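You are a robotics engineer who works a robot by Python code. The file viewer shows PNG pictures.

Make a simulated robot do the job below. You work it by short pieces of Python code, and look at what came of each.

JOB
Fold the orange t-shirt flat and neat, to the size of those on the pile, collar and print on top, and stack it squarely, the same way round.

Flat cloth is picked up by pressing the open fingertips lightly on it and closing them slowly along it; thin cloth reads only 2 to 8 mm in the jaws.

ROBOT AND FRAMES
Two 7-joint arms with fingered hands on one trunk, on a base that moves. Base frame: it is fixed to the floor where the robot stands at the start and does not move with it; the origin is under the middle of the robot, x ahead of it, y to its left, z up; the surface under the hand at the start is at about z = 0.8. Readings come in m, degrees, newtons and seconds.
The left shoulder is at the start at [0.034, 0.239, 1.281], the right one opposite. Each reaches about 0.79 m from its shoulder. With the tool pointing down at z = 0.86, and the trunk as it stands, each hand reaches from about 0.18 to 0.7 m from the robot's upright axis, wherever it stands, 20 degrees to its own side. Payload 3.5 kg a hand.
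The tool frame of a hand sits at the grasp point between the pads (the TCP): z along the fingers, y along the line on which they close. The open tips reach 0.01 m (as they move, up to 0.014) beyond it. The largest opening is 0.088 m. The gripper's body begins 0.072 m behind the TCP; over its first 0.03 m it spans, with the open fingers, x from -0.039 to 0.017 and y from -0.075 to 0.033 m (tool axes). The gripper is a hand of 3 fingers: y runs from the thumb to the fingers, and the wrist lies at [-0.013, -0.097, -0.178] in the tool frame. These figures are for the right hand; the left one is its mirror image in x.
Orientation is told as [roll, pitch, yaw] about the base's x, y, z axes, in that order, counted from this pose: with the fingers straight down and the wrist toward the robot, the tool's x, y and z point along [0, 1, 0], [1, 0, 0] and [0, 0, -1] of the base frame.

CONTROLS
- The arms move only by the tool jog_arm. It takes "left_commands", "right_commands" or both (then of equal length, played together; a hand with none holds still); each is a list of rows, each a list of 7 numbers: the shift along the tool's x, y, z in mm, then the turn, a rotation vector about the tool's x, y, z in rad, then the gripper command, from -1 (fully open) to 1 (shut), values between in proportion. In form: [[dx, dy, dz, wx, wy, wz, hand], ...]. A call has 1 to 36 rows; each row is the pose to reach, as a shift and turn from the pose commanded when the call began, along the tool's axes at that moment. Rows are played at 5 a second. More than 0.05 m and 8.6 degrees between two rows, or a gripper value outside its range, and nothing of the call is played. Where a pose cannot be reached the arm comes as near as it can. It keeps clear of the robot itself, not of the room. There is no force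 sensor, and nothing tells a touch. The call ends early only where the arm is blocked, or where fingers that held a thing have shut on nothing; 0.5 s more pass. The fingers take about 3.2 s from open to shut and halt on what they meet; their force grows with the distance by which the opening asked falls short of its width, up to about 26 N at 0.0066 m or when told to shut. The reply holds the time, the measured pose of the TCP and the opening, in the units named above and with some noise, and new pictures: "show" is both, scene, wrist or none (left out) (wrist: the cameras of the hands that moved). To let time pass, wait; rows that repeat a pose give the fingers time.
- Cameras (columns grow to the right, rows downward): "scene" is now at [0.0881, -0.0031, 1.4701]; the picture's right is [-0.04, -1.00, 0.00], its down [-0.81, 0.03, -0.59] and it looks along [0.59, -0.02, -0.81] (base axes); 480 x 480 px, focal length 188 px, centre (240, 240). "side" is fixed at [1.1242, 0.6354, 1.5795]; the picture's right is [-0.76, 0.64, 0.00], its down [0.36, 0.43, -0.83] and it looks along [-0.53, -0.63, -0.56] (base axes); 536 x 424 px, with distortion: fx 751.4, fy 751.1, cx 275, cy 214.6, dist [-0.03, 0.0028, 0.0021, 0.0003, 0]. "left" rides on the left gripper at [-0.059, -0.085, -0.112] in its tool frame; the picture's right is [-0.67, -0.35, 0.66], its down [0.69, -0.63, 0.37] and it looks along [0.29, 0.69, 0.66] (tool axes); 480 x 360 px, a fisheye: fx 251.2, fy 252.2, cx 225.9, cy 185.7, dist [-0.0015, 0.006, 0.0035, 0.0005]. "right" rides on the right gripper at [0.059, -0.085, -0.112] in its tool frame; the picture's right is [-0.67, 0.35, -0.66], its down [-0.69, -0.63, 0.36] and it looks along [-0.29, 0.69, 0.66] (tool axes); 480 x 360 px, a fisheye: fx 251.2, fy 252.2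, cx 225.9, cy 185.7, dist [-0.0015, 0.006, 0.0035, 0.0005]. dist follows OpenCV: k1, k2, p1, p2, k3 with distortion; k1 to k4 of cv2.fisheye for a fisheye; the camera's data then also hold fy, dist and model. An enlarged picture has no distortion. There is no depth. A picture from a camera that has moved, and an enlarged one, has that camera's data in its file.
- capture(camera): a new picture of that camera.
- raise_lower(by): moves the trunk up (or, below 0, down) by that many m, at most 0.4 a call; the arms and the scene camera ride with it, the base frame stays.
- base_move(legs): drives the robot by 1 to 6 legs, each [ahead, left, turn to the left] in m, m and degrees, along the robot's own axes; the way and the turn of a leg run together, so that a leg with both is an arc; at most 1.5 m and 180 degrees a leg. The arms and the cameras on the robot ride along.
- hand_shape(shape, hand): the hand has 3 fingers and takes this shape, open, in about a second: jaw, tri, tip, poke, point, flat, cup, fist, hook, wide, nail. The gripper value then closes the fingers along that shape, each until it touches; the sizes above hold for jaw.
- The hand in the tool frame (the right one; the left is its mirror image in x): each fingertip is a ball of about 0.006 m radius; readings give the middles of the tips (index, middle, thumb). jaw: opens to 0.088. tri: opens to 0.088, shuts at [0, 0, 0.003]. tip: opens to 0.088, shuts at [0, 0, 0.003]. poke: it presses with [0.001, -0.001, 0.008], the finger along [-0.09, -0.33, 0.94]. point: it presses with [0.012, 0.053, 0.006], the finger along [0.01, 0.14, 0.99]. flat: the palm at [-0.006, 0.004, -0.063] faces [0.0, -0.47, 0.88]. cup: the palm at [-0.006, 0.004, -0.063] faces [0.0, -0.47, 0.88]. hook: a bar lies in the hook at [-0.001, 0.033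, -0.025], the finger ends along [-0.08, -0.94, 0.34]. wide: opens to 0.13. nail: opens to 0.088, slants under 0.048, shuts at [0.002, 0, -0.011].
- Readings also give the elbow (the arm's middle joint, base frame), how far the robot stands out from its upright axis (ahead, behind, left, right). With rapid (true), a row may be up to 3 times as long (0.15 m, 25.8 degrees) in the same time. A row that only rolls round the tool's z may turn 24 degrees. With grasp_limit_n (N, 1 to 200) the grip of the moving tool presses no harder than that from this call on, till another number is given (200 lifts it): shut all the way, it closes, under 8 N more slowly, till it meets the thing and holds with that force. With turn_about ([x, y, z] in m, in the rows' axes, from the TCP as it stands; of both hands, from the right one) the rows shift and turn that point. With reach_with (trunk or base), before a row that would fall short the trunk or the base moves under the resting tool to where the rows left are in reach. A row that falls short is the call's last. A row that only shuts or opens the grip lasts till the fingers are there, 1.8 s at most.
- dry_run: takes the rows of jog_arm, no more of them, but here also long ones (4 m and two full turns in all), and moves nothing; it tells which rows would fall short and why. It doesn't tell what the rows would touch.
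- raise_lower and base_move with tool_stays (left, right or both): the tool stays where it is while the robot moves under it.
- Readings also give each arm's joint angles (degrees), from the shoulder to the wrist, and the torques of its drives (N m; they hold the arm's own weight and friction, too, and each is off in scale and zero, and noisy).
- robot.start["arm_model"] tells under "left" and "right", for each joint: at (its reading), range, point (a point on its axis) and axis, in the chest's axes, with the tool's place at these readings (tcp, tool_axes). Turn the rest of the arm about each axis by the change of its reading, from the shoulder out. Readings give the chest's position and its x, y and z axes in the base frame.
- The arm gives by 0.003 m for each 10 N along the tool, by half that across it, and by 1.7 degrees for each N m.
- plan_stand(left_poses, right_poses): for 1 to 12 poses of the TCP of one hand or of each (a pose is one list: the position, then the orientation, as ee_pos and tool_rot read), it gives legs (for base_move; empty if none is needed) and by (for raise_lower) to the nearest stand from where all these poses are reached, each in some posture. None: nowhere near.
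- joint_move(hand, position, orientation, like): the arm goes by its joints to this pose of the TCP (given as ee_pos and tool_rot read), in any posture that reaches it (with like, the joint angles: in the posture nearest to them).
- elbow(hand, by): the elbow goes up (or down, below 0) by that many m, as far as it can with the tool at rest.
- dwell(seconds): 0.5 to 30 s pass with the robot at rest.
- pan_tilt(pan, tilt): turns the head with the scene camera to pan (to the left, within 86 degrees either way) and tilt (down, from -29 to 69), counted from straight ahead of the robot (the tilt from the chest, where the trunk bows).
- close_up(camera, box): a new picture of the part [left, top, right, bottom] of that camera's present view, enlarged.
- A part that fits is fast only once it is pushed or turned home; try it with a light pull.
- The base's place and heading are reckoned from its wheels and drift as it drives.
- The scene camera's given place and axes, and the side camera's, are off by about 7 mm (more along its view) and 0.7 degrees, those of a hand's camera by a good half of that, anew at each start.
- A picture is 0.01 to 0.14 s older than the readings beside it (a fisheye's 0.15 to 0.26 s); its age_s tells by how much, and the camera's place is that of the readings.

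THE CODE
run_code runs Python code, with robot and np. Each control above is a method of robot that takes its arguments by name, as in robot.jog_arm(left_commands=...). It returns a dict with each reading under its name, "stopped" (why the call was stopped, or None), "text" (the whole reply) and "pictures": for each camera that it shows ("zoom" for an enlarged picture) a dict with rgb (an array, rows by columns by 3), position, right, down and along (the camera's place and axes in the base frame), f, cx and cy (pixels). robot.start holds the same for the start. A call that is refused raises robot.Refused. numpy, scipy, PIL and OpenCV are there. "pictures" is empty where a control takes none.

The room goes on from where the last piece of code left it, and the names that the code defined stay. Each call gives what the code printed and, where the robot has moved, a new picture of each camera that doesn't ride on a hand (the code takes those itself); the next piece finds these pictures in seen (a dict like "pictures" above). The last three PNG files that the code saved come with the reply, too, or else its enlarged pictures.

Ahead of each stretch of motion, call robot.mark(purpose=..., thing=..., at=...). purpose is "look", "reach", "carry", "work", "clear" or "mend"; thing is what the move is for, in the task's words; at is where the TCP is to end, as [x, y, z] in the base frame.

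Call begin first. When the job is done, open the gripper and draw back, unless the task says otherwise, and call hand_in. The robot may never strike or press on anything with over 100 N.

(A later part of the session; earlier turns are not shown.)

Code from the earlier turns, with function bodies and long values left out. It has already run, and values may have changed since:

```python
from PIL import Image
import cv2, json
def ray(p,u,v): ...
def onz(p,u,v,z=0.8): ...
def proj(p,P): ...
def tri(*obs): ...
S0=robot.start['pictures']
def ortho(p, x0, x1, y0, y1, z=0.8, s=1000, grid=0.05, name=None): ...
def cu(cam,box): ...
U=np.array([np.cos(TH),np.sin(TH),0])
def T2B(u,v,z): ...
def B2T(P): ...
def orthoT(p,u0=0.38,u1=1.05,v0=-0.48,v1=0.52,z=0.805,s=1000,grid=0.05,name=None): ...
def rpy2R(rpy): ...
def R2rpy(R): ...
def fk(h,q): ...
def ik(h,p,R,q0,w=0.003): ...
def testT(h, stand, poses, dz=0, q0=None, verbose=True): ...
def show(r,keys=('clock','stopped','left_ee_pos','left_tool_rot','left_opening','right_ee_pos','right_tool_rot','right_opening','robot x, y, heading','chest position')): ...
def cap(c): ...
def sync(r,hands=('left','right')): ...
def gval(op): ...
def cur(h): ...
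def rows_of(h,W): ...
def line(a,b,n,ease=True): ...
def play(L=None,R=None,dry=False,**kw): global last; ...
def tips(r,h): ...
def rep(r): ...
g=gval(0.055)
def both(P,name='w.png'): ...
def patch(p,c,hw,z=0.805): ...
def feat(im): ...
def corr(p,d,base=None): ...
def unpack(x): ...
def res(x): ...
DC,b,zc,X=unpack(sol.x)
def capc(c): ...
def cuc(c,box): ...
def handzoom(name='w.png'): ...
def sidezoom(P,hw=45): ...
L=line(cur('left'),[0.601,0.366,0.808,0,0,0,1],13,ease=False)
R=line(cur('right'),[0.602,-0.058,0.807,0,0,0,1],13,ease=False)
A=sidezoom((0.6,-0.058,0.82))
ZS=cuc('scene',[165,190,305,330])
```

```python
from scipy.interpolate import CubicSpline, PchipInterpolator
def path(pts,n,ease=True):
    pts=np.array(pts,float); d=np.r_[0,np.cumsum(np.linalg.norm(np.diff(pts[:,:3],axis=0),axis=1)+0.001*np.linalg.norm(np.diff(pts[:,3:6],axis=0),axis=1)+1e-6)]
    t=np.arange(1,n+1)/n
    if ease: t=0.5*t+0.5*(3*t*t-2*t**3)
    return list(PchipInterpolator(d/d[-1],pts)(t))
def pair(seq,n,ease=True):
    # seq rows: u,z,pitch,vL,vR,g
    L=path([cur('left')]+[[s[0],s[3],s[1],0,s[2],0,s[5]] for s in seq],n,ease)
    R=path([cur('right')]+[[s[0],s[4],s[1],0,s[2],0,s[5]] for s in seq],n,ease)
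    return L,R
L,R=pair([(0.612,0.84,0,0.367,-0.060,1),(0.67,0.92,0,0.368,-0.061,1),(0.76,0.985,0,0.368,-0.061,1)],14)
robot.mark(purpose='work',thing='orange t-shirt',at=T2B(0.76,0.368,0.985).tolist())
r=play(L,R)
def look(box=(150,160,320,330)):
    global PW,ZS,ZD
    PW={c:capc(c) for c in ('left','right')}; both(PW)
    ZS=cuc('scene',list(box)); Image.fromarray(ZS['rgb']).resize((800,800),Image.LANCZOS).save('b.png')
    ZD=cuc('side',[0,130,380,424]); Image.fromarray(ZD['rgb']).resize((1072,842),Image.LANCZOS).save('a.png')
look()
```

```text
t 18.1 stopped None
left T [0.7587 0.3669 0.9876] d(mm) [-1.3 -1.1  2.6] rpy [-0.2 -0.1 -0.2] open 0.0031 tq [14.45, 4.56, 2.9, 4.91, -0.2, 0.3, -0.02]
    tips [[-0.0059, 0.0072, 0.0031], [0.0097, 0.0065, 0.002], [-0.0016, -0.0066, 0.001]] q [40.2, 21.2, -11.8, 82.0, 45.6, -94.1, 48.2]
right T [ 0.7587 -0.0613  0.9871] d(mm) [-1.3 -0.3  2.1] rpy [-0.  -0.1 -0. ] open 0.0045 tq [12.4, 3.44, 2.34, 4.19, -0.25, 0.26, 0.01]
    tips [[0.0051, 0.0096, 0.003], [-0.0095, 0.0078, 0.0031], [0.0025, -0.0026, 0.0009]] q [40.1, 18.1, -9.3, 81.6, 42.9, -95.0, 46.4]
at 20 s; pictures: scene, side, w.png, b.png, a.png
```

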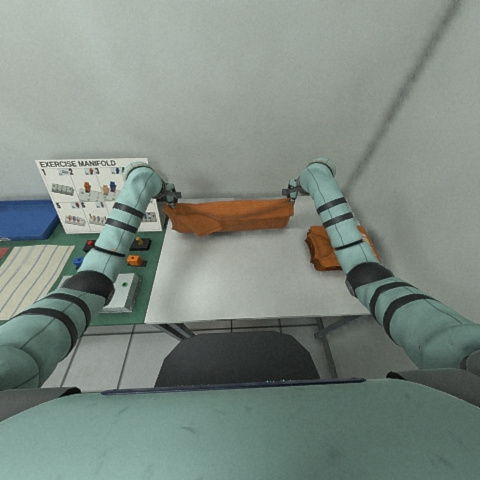

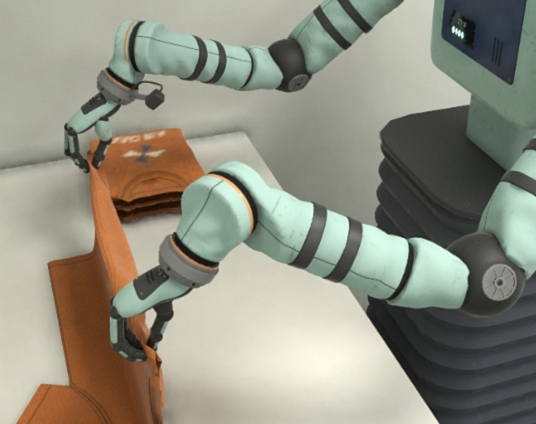

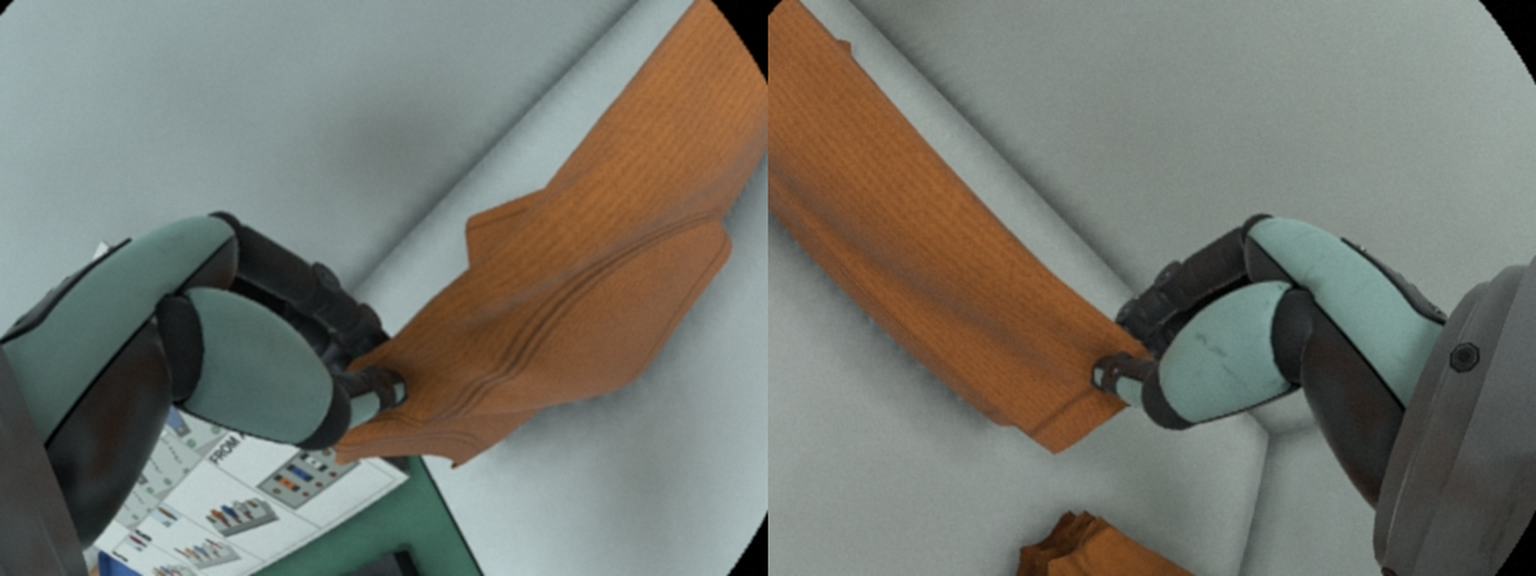

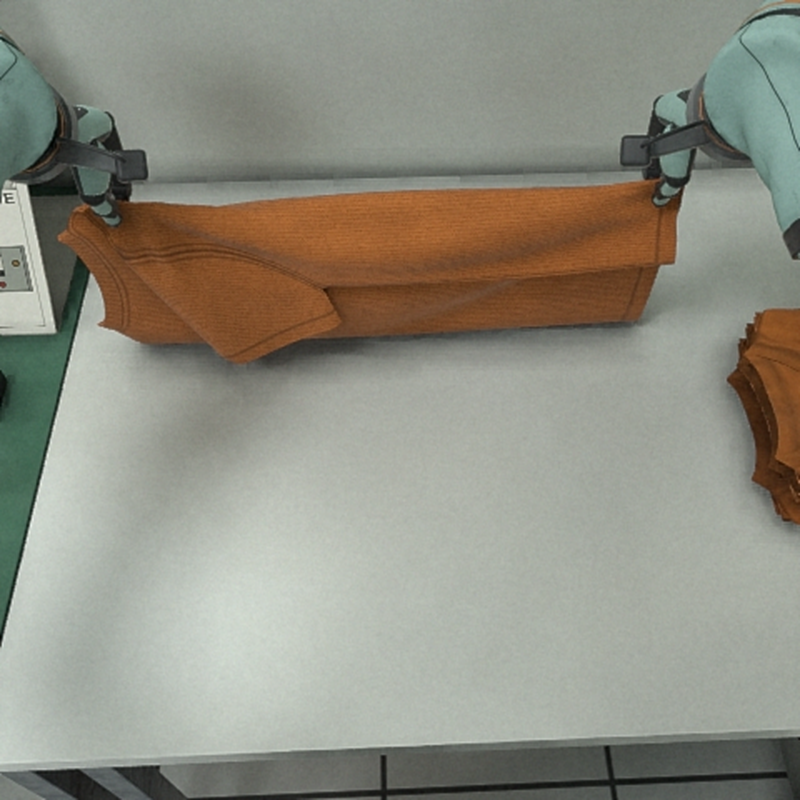

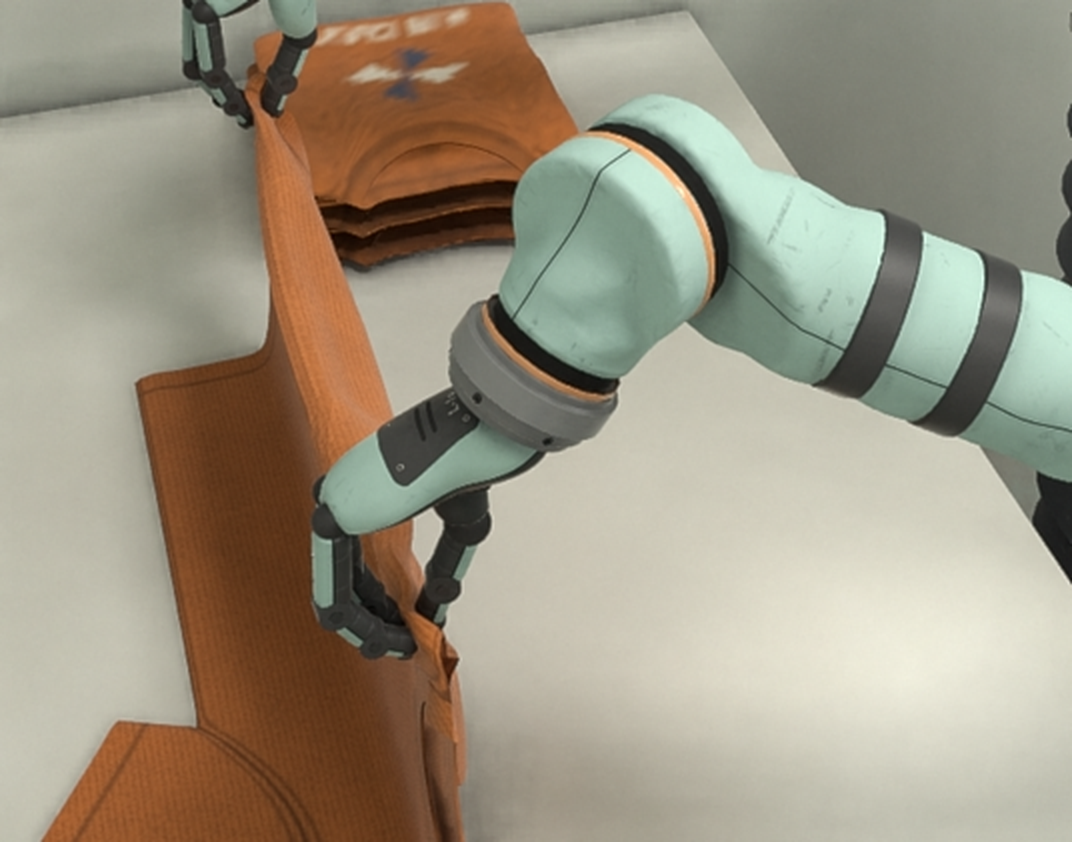

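```python
k=0.6
def T3(*o):
    X,e=tri(*o); return B2T(X),np.round(e,4)
print('sleeve tip',T3((ZS,237*k,363*k),(PW['left'],625/1.6,388/1.6)))
print('sleeve low',T3((ZS,342*k,324*k),(PW['left'],731/1.6,245/1.6)))
print('armpit',T3((ZS,327*k,288*k),(PW['left'],720/1.6,215/1.6)))
print('hem corner',T3((ZS,676*k,264*k),(PW['right'],(1055-768)/1.6,453/1.6)))
print('collar far',T3((ZS,98*k,325*k),(PW['left'],455/1.6,468/1.6)))
print('collar near',T3((ZS,57*k,238*k),(PW['left'],337/1.6,462/1.6)))
print('far edge',B2T(onz(ZD,137/2,383/2,0.807)),B2T(onz(ZD,197/2,727/2,0.807)))
def onU(p,u,v,uu):
    o,d=ray(p,u,v); return B2T(o+d*(uu-o@U)/(d@U))
for q in [(400,194),(400,284),(500,189),(500,279),(250,208),(640,180)]: print(q,onU(ZS,q[0]*k,q[1]*k,0.755))
```

```text
sleeve tip (array([0.7314, 0.2983, 0.8211]), array([0.0011, 0.0011]))
sleeve low (array([0.7329, 0.1989, 0.8698]), array([0.0012, 0.0012]))
armpit (array([0.7376, 0.2091, 0.9108]), array([0.0022, 0.0022]))
hem corner (array([ 0.739 , -0.0826,  0.9289]), array([0., 0.]))
collar far (array([0.7536, 0.416 , 0.8548]), array([0.0008, 0.0008]))
collar near (array([0.7523, 0.4161, 0.9648]), array([0.0005, 0.0005]))
far edge [ 0.8515 -0.0737  0.807 ] [0.8487 0.2173 0.807 ]
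(400, 194) [0.755  0.1446 0.9995]
(400, 284) [0.755  0.1466 0.8963]
(500, 189) [0.755  0.0677 1.0019]
(500, 279) [0.755  0.0602 0.899 ]
(250, 208) [0.755  0.261  0.9892]
(640, 180) [ 0.755  -0.0396  1.0072]
at 20 s; pictures: none, as the robot has not moved
```

```python
seqA=[(0.73,0.967,-6,0.368,-0.061,1),(0.685,0.957,-13,0.368,-0.061,1),(0.65,0.93,-19,0.368,-0.061,1),(0.617,0.895,-23,0.368,-0.061,1),(0.59,0.878,-25,0.368,-0.061,1)]
seqB=[(0.565,0.86,-25,0.368,-0.061,1),(0.54,0.84,-25,0.368,-0.061,1),(0.515,0.818,-25,0.368,-0.061,1)]
L,R=pair(seqA+seqB,20); play(L,R,dry=True)
L,R=pair(seqA,15)
robot.mark(purpose='work',thing='orange t-shirt',at=T2B(0.515,0.368,0.818).tolist())
r=play(L,R); look()
```

```text
every row is in reach
left fingertips at the last pose, as now bent (base frame): [[0.616, 0.151, 0.82], [0.621, 0.166, 0.82], [0.606, 0.159, 0.816]]
right fingertips at the last pose, as now bent (base frame): [[0.469, -0.24, 0.821], [0.462, -0.253, 0.82], [0.456, -0.238, 0.817]]
t 25.6 stopped None
left T [0.588  0.3673 0.8795] d(mm) [-2.  -0.7  1.5] rpy [ -0.2 -24.9   0.2] open 0.0022 tq [4.6, 3.08, 2.37, 5.59, -0.12, 0.26, -0.03]
    tips [[-0.0058, 0.0083, 0.0027], [0.0097, 0.0065, 0.002], [-0.0016, -0.0066, 0.001]] q [-5.6, 23.5, -22.0, 113.4, -3.1, -50.7, 54.3]
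right T [ 0.5881 -0.0611  0.8795] d(mm) [-1.9 -0.1  1.5] rpy [  0.1 -24.9  -0.1] open 0.0045 tq [3.95, 1.31, 1.88, 4.58, -0.14, 0.2, -0.04]
    tips [[0.0051, 0.0096, 0.003], [-0.0095, 0.0078, 0.0031], [0.0025, -0.0026, 0.0009]] q [-6.1, 20.5, -20.7, 113.2, -2.8, -50.2, 50.4]
at 27 s; pictures: scene, side, w.png, b.png, a.png
```

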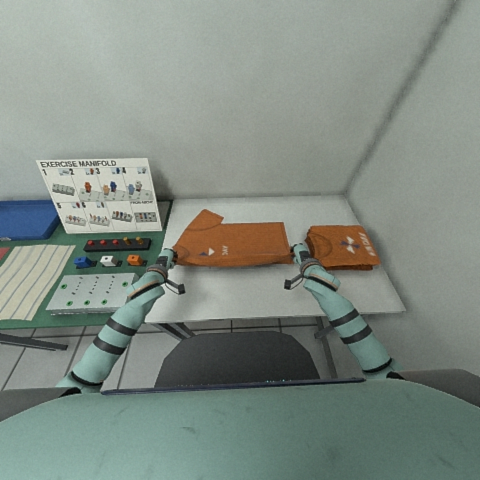

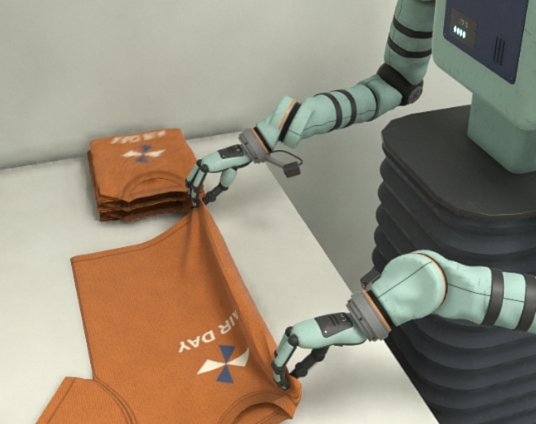

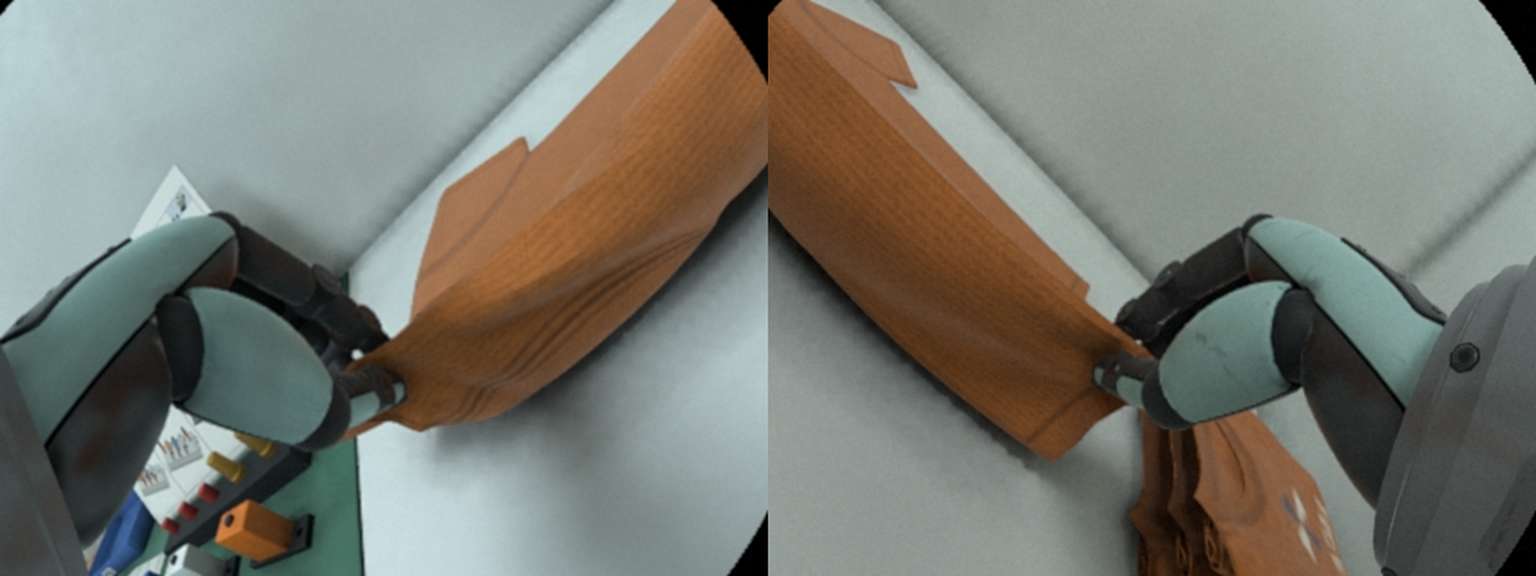

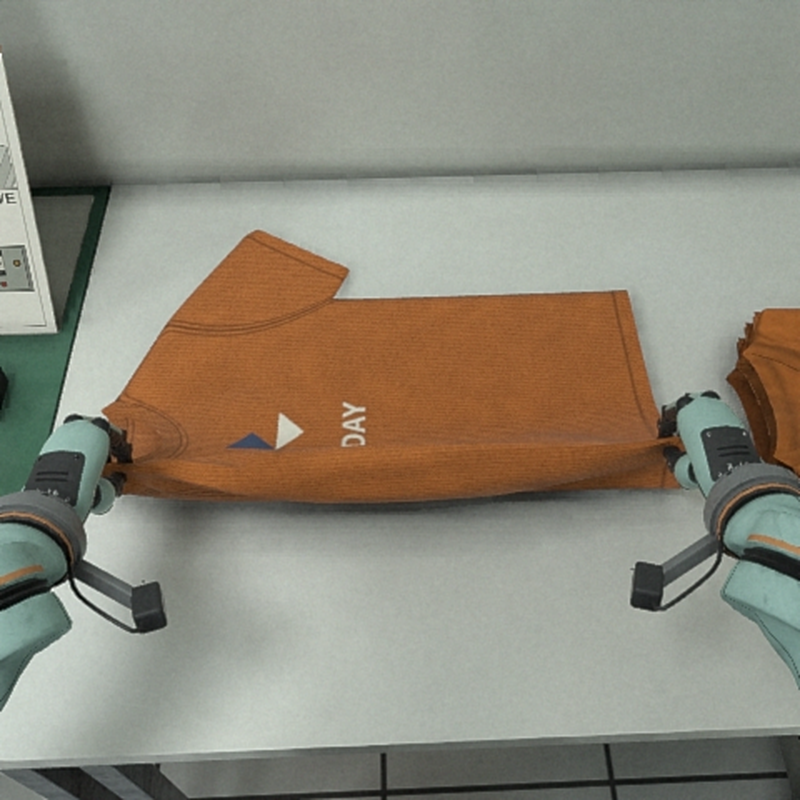

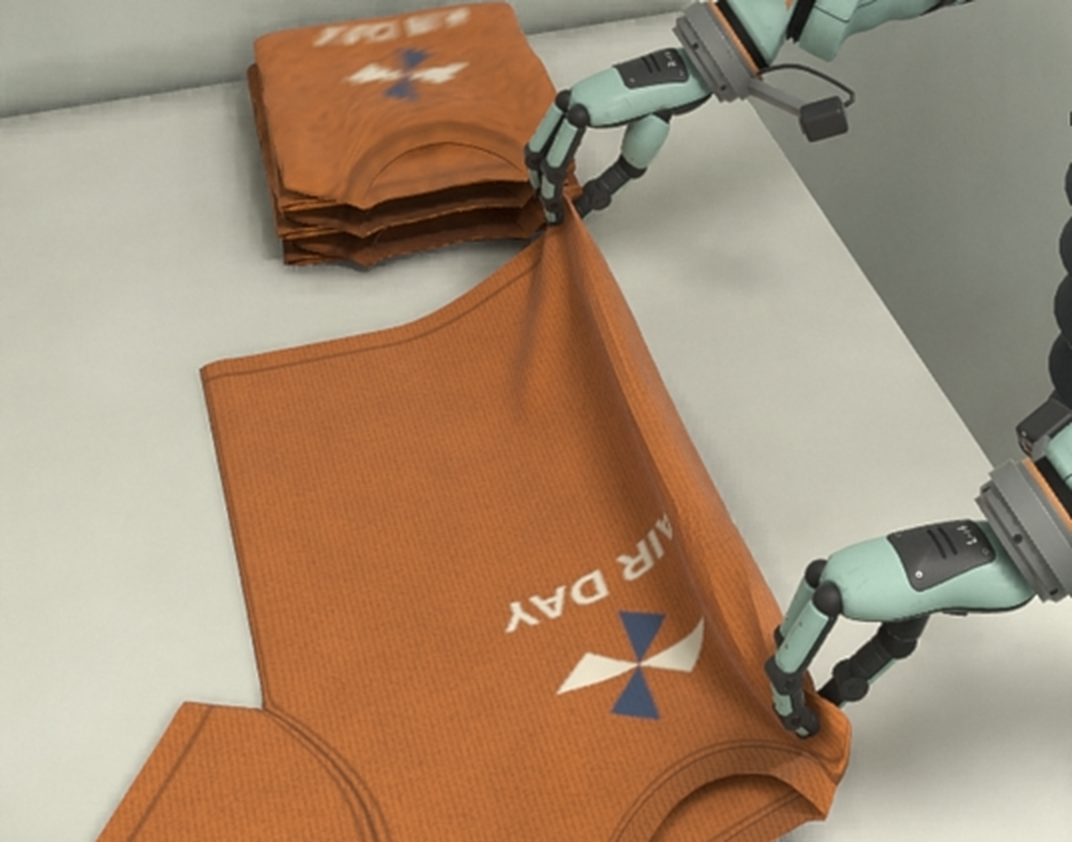

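```python
seqB=[(0.565,0.862,-25,0.368,-0.061,1),(0.535,0.849,-25,0.368,-0.061,1),(0.512,0.832,-25,0.368,-0.061,1),(0.495,0.816,-25,0.368,-0.061,1)]
L,R=pair(seqB,9); play(L,R,dry=True)
robot.mark(purpose='work',thing='orange t-shirt',at=T2B(0.495,0.368,0.816).tolist())
r=play(L,R); look((150,180,320,350))
```

```text
every row is in reach
left fingertips at the last pose, as now bent (base frame): [[0.599, 0.158, 0.818], [0.602, 0.173, 0.818], [0.587, 0.166, 0.814]]
right fingertips at the last pose, as now bent (base frame): [[0.451, -0.233, 0.818], [0.44, -0.244, 0.817], [0.438, -0.231, 0.816]]
t 32.1 stopped None
left T [0.4938 0.368  0.8174] d(mm) [-1.2  0.   1.4] rpy [ -0.2 -24.9   0.2] open 0.0022 tq [1.85, 1.48, 1.12, 5.06, -0.08, 0.31, -0.03]
    tips [[-0.0058, 0.0083, 0.0027], [0.0097, 0.0065, 0.002], [-0.0016, -0.0066, 0.001]] q [-22.6, 20.1, -23.1, 112.4, -24.9, -33.6, 58.3]
right T [ 0.4937 -0.0609  0.8177] d(mm) [-1.3  0.1  1.7] rpy [  0.1 -25.   -0.1] open 0.0022 tq [-0.08, 1.57, 0.83, 4.61, -0.08, 0.18, -0.01]
    tips [[0.0051, 0.0109, 0.0041], [-0.0091, 0.0041, 0.0019], [0.002, -0.0027, 0.0011]] q [-23.2, 17.4, -22.0, 112.2, -23.7, -32.5, 53.7]
at 34 s; pictures: scene, side, w.png, b.png, a.png
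```

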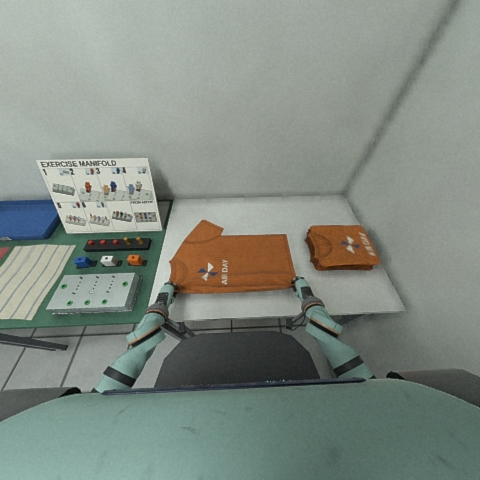

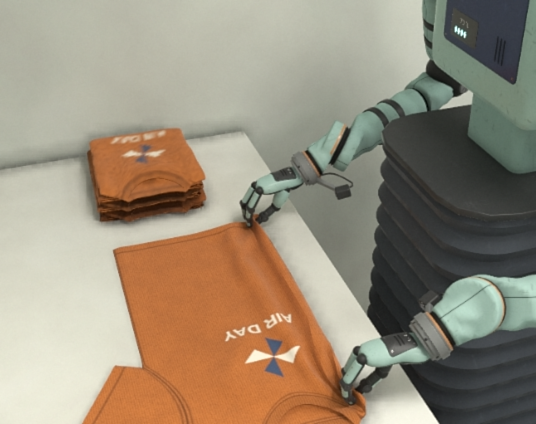

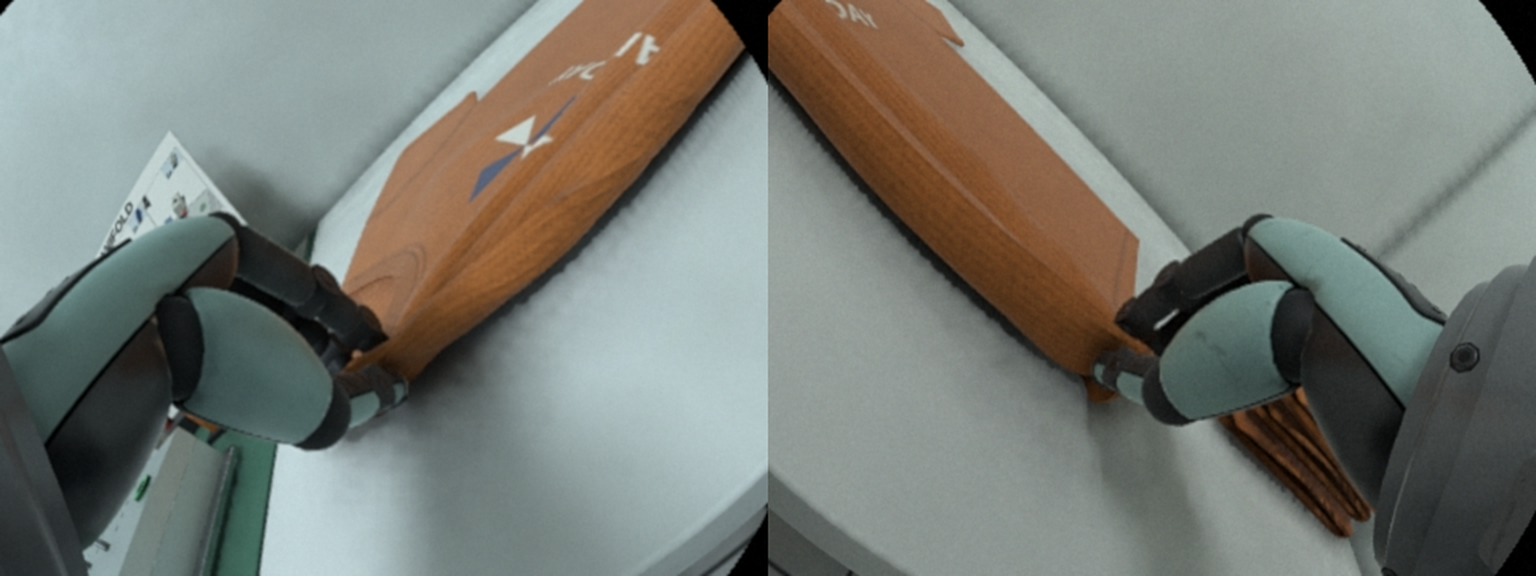

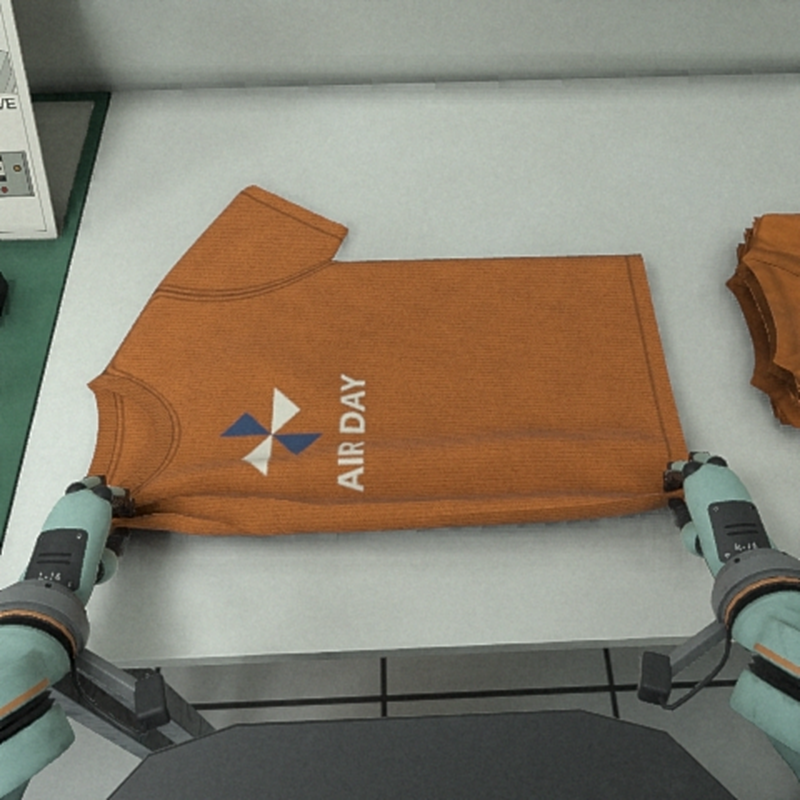

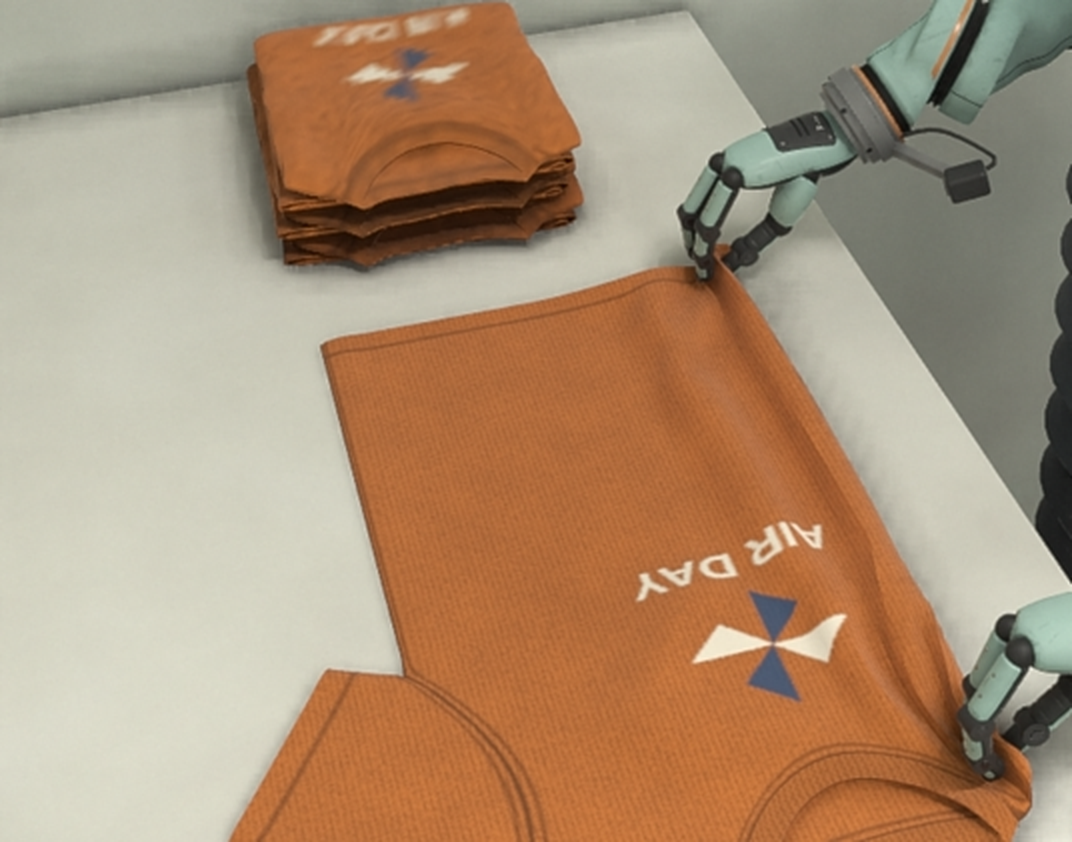

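```python
A=cuc('right',[170,190,260,280]); B=cuc('left',[195,190,285,280]); C=sidezoom((0.51,-0.058,0.81),32)
```

```text
at 36 s; pictures: 066_zoom.png, 067_zoom.png, 068_zoom.png
```

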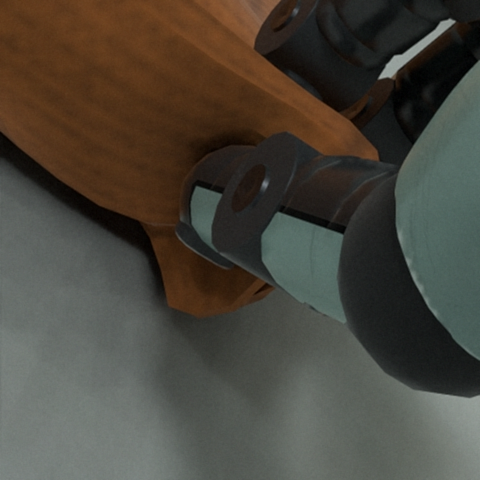

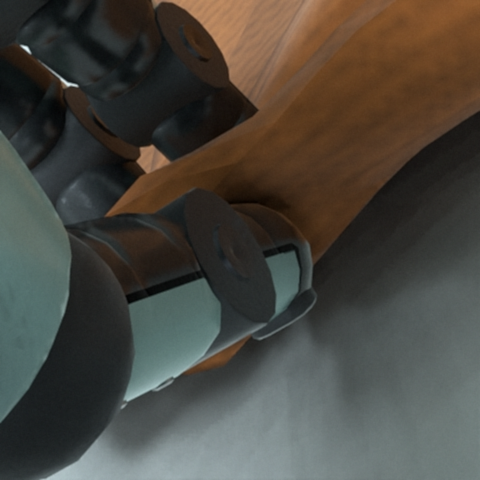

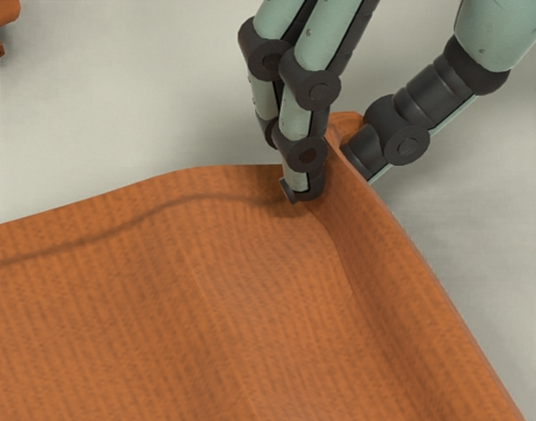

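```python
for q in [(145,225),(168,305),(200,317),(272,290)]: print(q,B2T(onz(A,*q,0.805)))
ZS=cuc('scene',[190,220,310,320]); ZD=cuc('side',[170,200,380,424])
im=orthoT(ZS,0.42,0.8,-0.15,0.35,z=0.81,s=2000,grid=0.02,name='o1.png'); im=orthoT(ZD,0.42,0.8,-0.15,0.35,z=0.81,s=2000,grid=0.02,name='o2.png')
C=cuc('right',[0,0,240,270]); Image.fromarray(C['rgb']).resize((960,960),Image.LANCZOS).save('a.png')
```

```text
(145, 225) [ 0.4944 -0.0549  0.805 ]
(168, 305) [ 0.4848 -0.0608  0.805 ]
(200, 317) [ 0.4873 -0.0659  0.805 ]
(272, 290) [ 0.5034 -0.0774  0.805 ]
at 40 s; pictures: o1.png, o2.png, a.png
```

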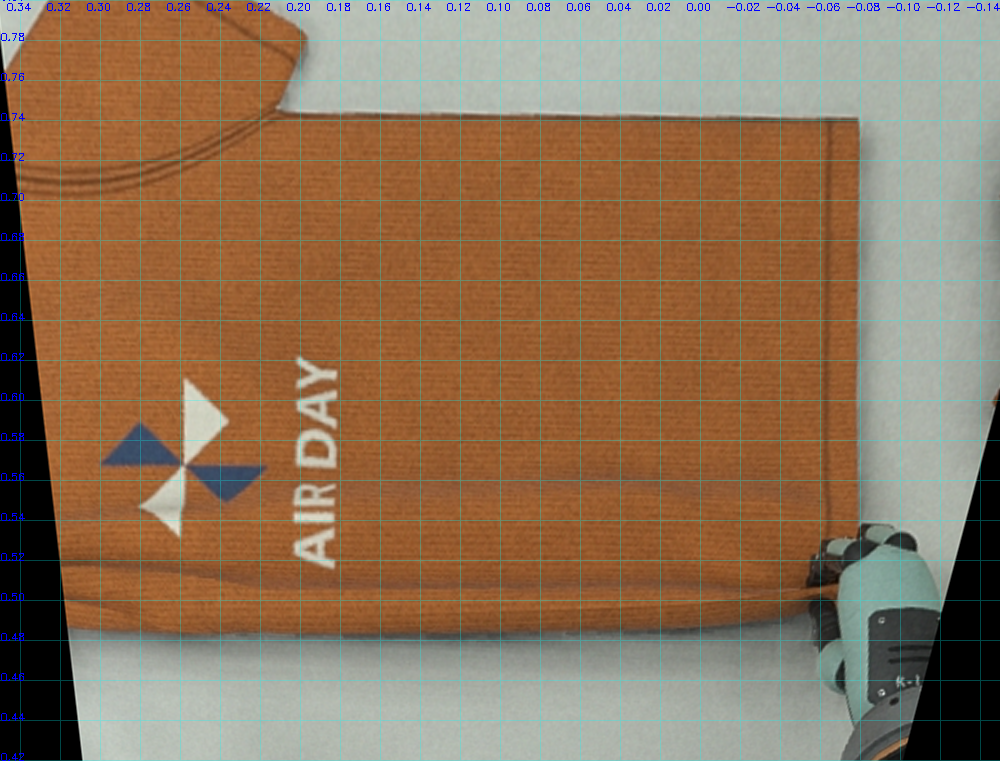

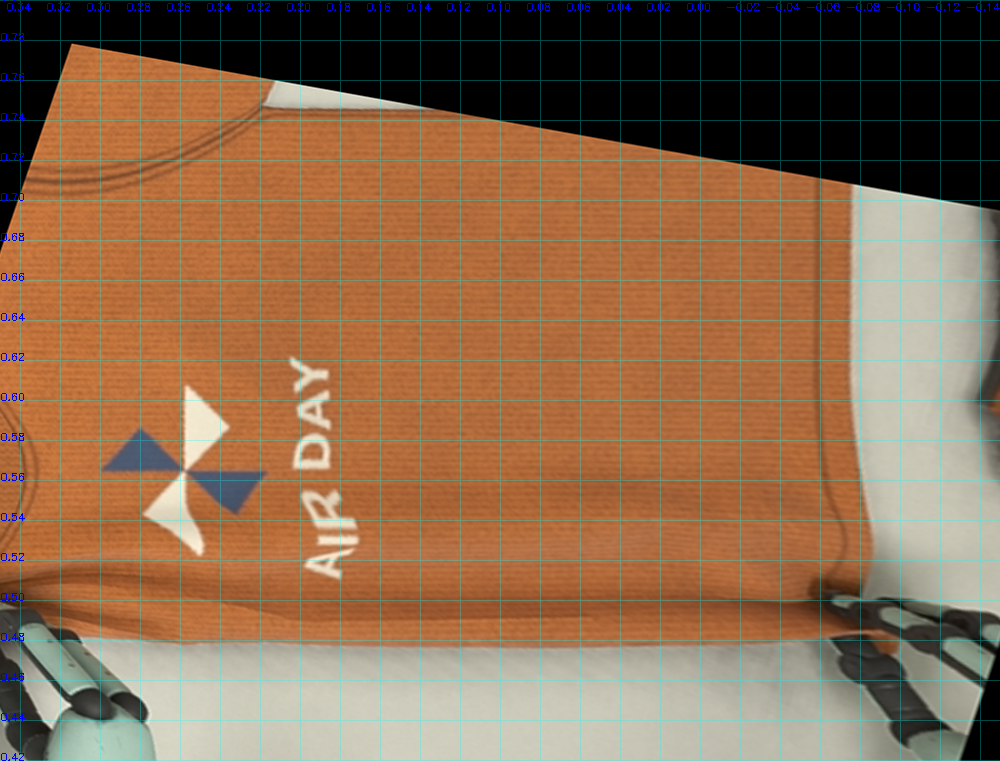

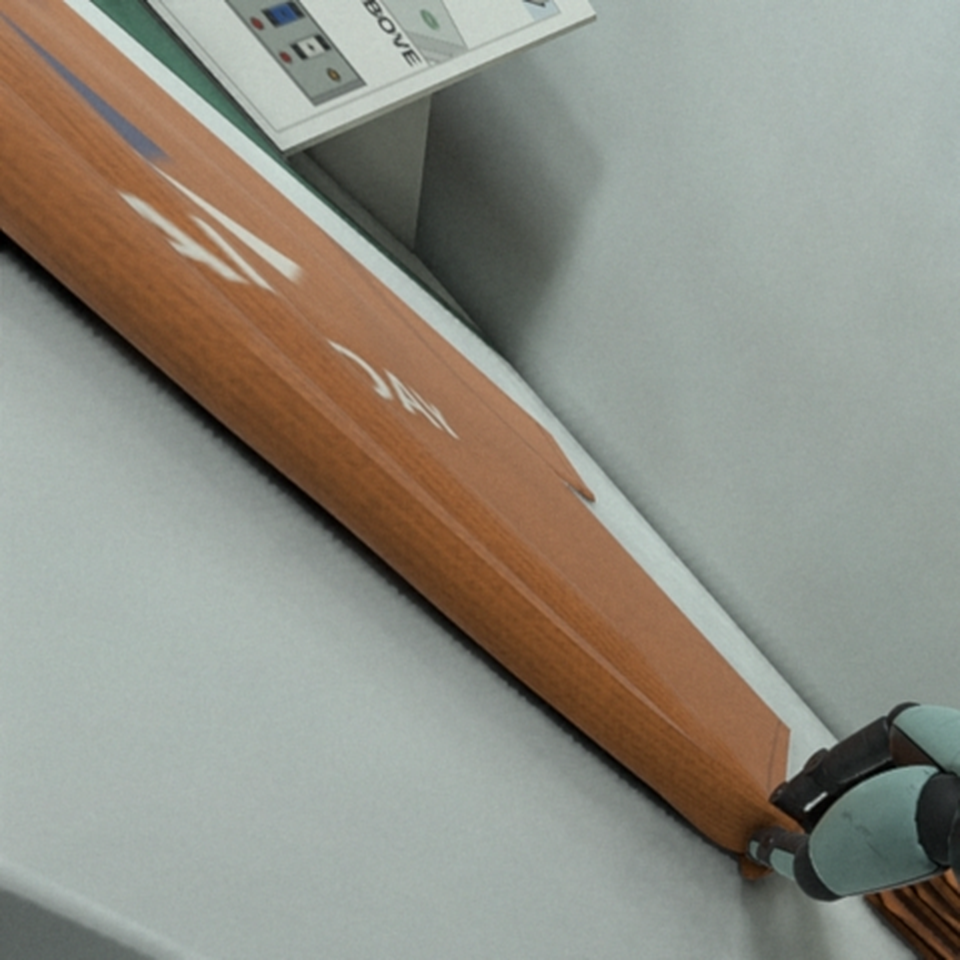

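```python
import os
print(sorted(os.listdir('.'))[-60:])
def dense_height(pa,pb,u0,u1,v0,v1,zs,s=1000,win=15):
    sc=[]
    for z in zs:
        a=orthoT(pa,u0,u1,v0,v1,z=z,s=s,grid=0).astype(np.float32)[...,2]; b=orthoT(pb,u0,u1,v0,v1,z=z,s=s,grid=0).astype(np.float32)[...,2]
        f=lambda x: cv2.blur(x,(win,win))
        ma,mb=f(a),f(b); c=(f(a*b)-ma*mb)/np.sqrt(np.maximum((f(a*a)-ma*ma)*(f(b*b)-mb*mb),1e-3)); sc.append(c)
    sc=np.array(sc); return zs[sc.argmax(0)],sc.max(0)
H,Cf=dense_height(ZS,ZD,0.50,0.64,0.16,0.31,np.arange(0.8,0.84,0.001),win=21)
for i in range(5,135,8): print('u %.3f'%(0.64-i/1000),'text %.3f (%.2f)'%(H[i,117],Cf[i,117]),'logo %.3f (%.2f)'%(H[i,55],Cf[i,55]))
```

```text
['.link', '.mark', '.new', '.shown', 'a.png', 'b.png', 'left.png', 'now.json', 'o1.png', 'o2.png', 'o3.png', 'pics', 'printed.txt', 'right.png', 'w.png']
u 0.635 text 0.829 (0.42) logo 0.818 (0.26)
u 0.627 text 0.818 (0.62) logo 0.807 (0.46)
u 0.619 text 0.810 (0.67) logo 0.823 (0.34)
u 0.611 text 0.810 (0.60) logo 0.810 (0.84)
u 0.603 text 0.810 (0.62) logo 0.810 (0.90)
u 0.595 text 0.810 (0.43) logo 0.810 (0.94)
u 0.587 text 0.811 (0.41) logo 0.810 (0.96)
u 0.579 text 0.810 (0.38) logo 0.811 (0.95)
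u 0.571 text 0.810 (0.53) logo 0.811 (0.91)
u 0.563 text 0.812 (0.48) logo 0.811 (0.90)
u 0.555 text 0.814 (0.52) logo 0.811 (0.94)
u 0.547 text 0.824 (0.32) logo 0.811 (0.84)
u 0.539 text 0.823 (0.53) logo 0.818 (0.67)
u 0.531 text 0.813 (0.36) logo 0.819 (0.87)
u 0.523 text 0.819 (0.37) logo 0.820 (0.88)
u 0.515 text 0.817 (0.72) logo 0.826 (0.40)
u 0.507 text 0.818 (0.66) logo 0.827 (0.50)
at 40 s; pictures: none, as the robot has not moved
```

```python
L,R=pair([(0.508,0.848,-26,0.368,-0.061,1),(0.545,0.884,-28,0.368,-0.061,1),(0.595,0.905,-30,0.368,-0.061,1)],9)
robot.mark(purpose='mend',thing='orange t-shirt',at=T2B(0.595,0.368,0.905).tolist())
r=play(L,R); look((150,170,320,340))
```

```text
t 42.4 stopped None
left T [0.5938 0.3675 0.9063] d(mm) [-1.2 -0.5  1.3] rpy [ -0.1 -30.1  -0. ] open 0.0022 tq [4.52, 2.14, 2.54, 5.89, -0.24, 0.42, 0.05]
    tips [[-0.0058, 0.0083, 0.0027], [0.0097, 0.0065, 0.002], [-0.0016, -0.0066, 0.001]] q [-6.5, 23.1, -21.0, 116.3, -7.2, -48.2, 54.5]
right T [ 0.5937 -0.0612  0.9063] d(mm) [-1.3 -0.2  1.3] rpy [ -0.1 -30.   -0.1] open 0.002 tq [3.06, 1.16, 1.76, 4.76, -0.22, 0.28, -0.01]
    tips [[0.0051, 0.0109, 0.0041], [-0.0091, 0.0041, 0.0019], [0.003, -0.0002, 0.0002]] q [-6.9, 20.2, -19.9, 116.1, -6.8, -47.8, 50.8]
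at 44 s; pictures: scene, side, w.png, b.png, a.png
```

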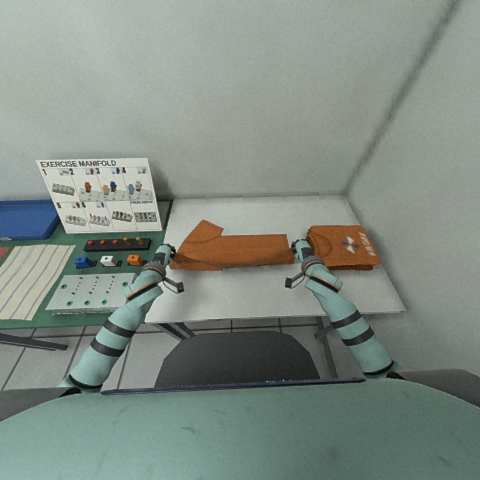

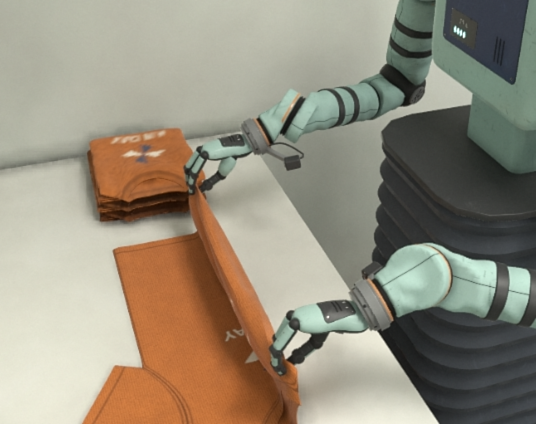

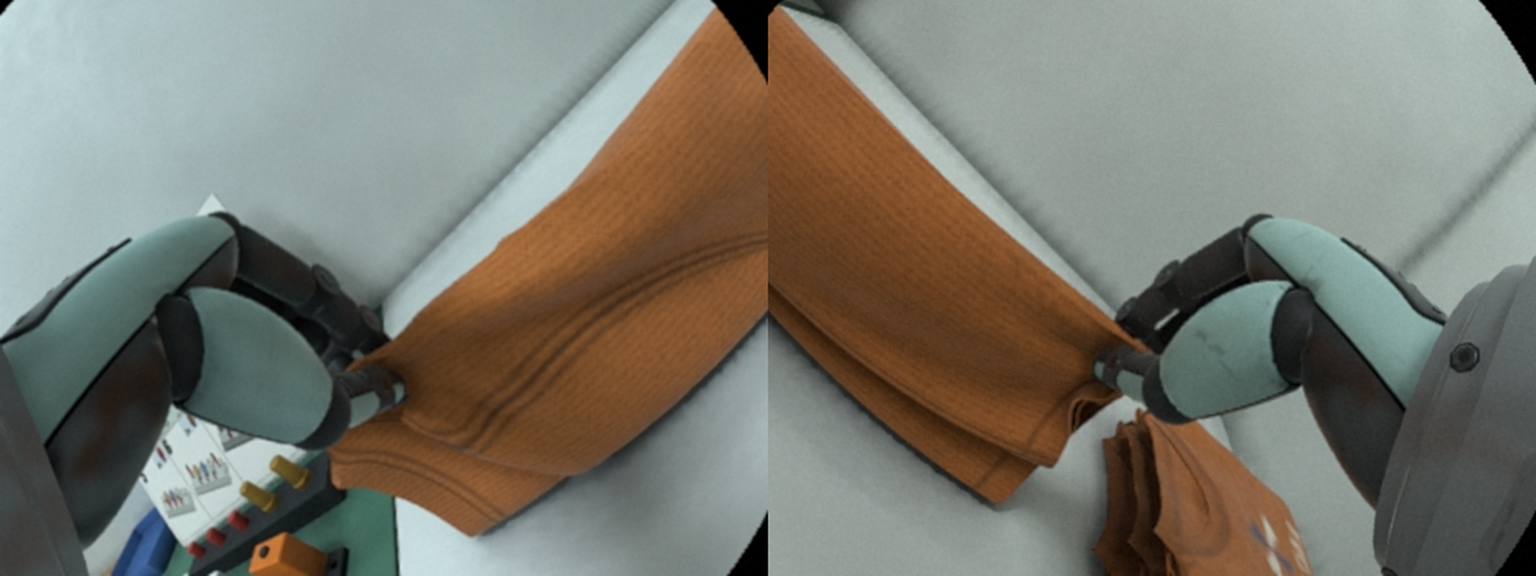

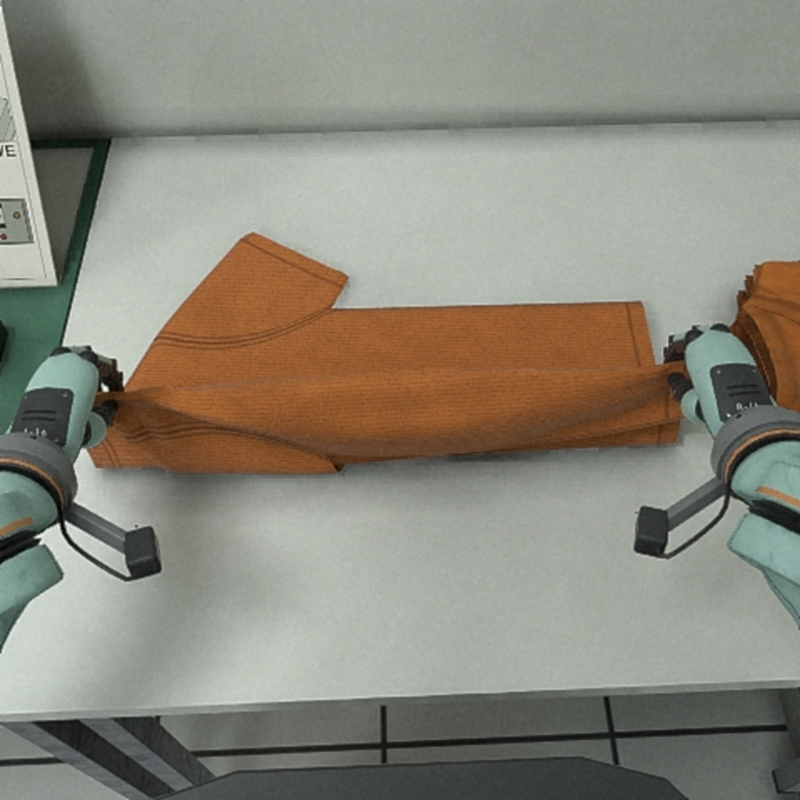

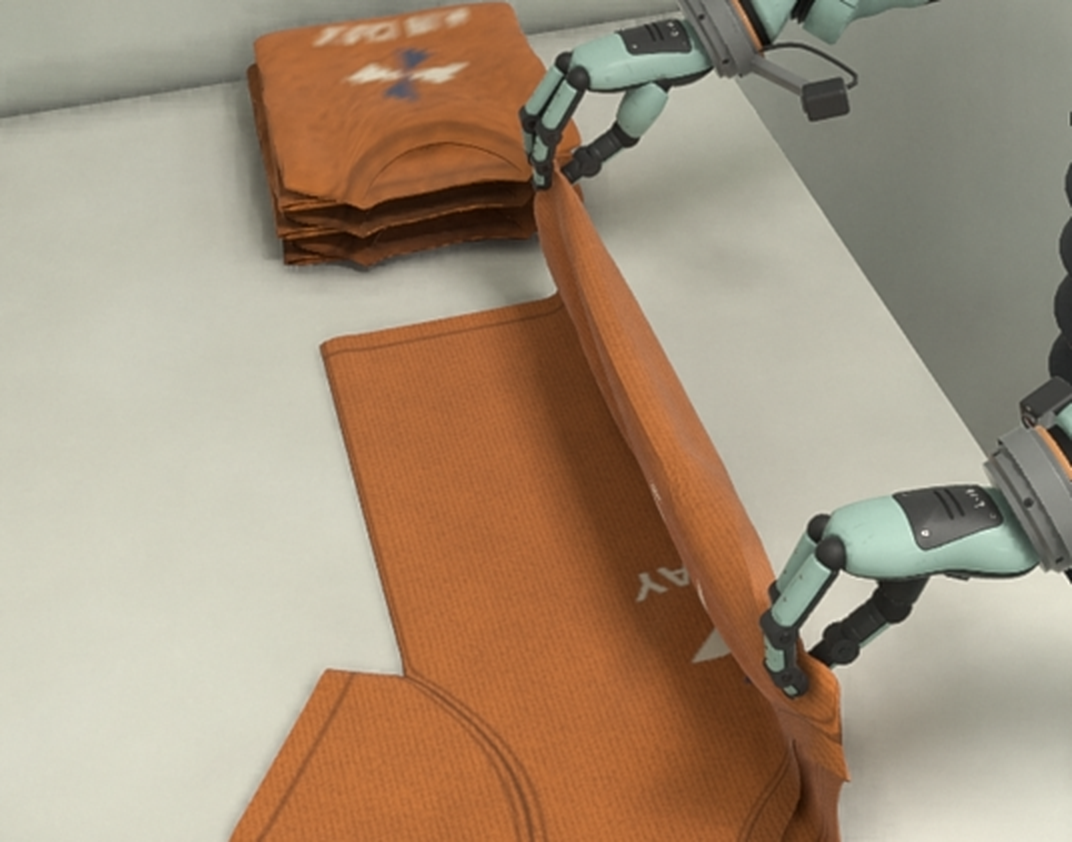

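```python
print('hem corner',T3((ZS,680*k,424*k),(PW['right'],(1053-768)/1.6,466/1.6)))
A=cuc('right',[0,130,240,340]); B=cuc('scene',[200,235,300,285])
Image.fromarray(A['rgb']).resize((960,960),Image.LANCZOS).save('a.png'); Image.fromarray(B['rgb']).resize((960,960),Image.LANCZOS).save('b.png')
C=cuc('right',[150,215,230,300]); Image.fromarray(C['rgb']).save('o1.png'); print(A['rgb'].shape,B['rgb'].shape)
```

```text
hem corner (array([ 0.5788, -0.0705,  0.8615]), array([0.0018, 0.0018]))
(480, 480, 3) (480, 480, 3)
at 48 s; pictures: a.png, b.png, o1.png
```

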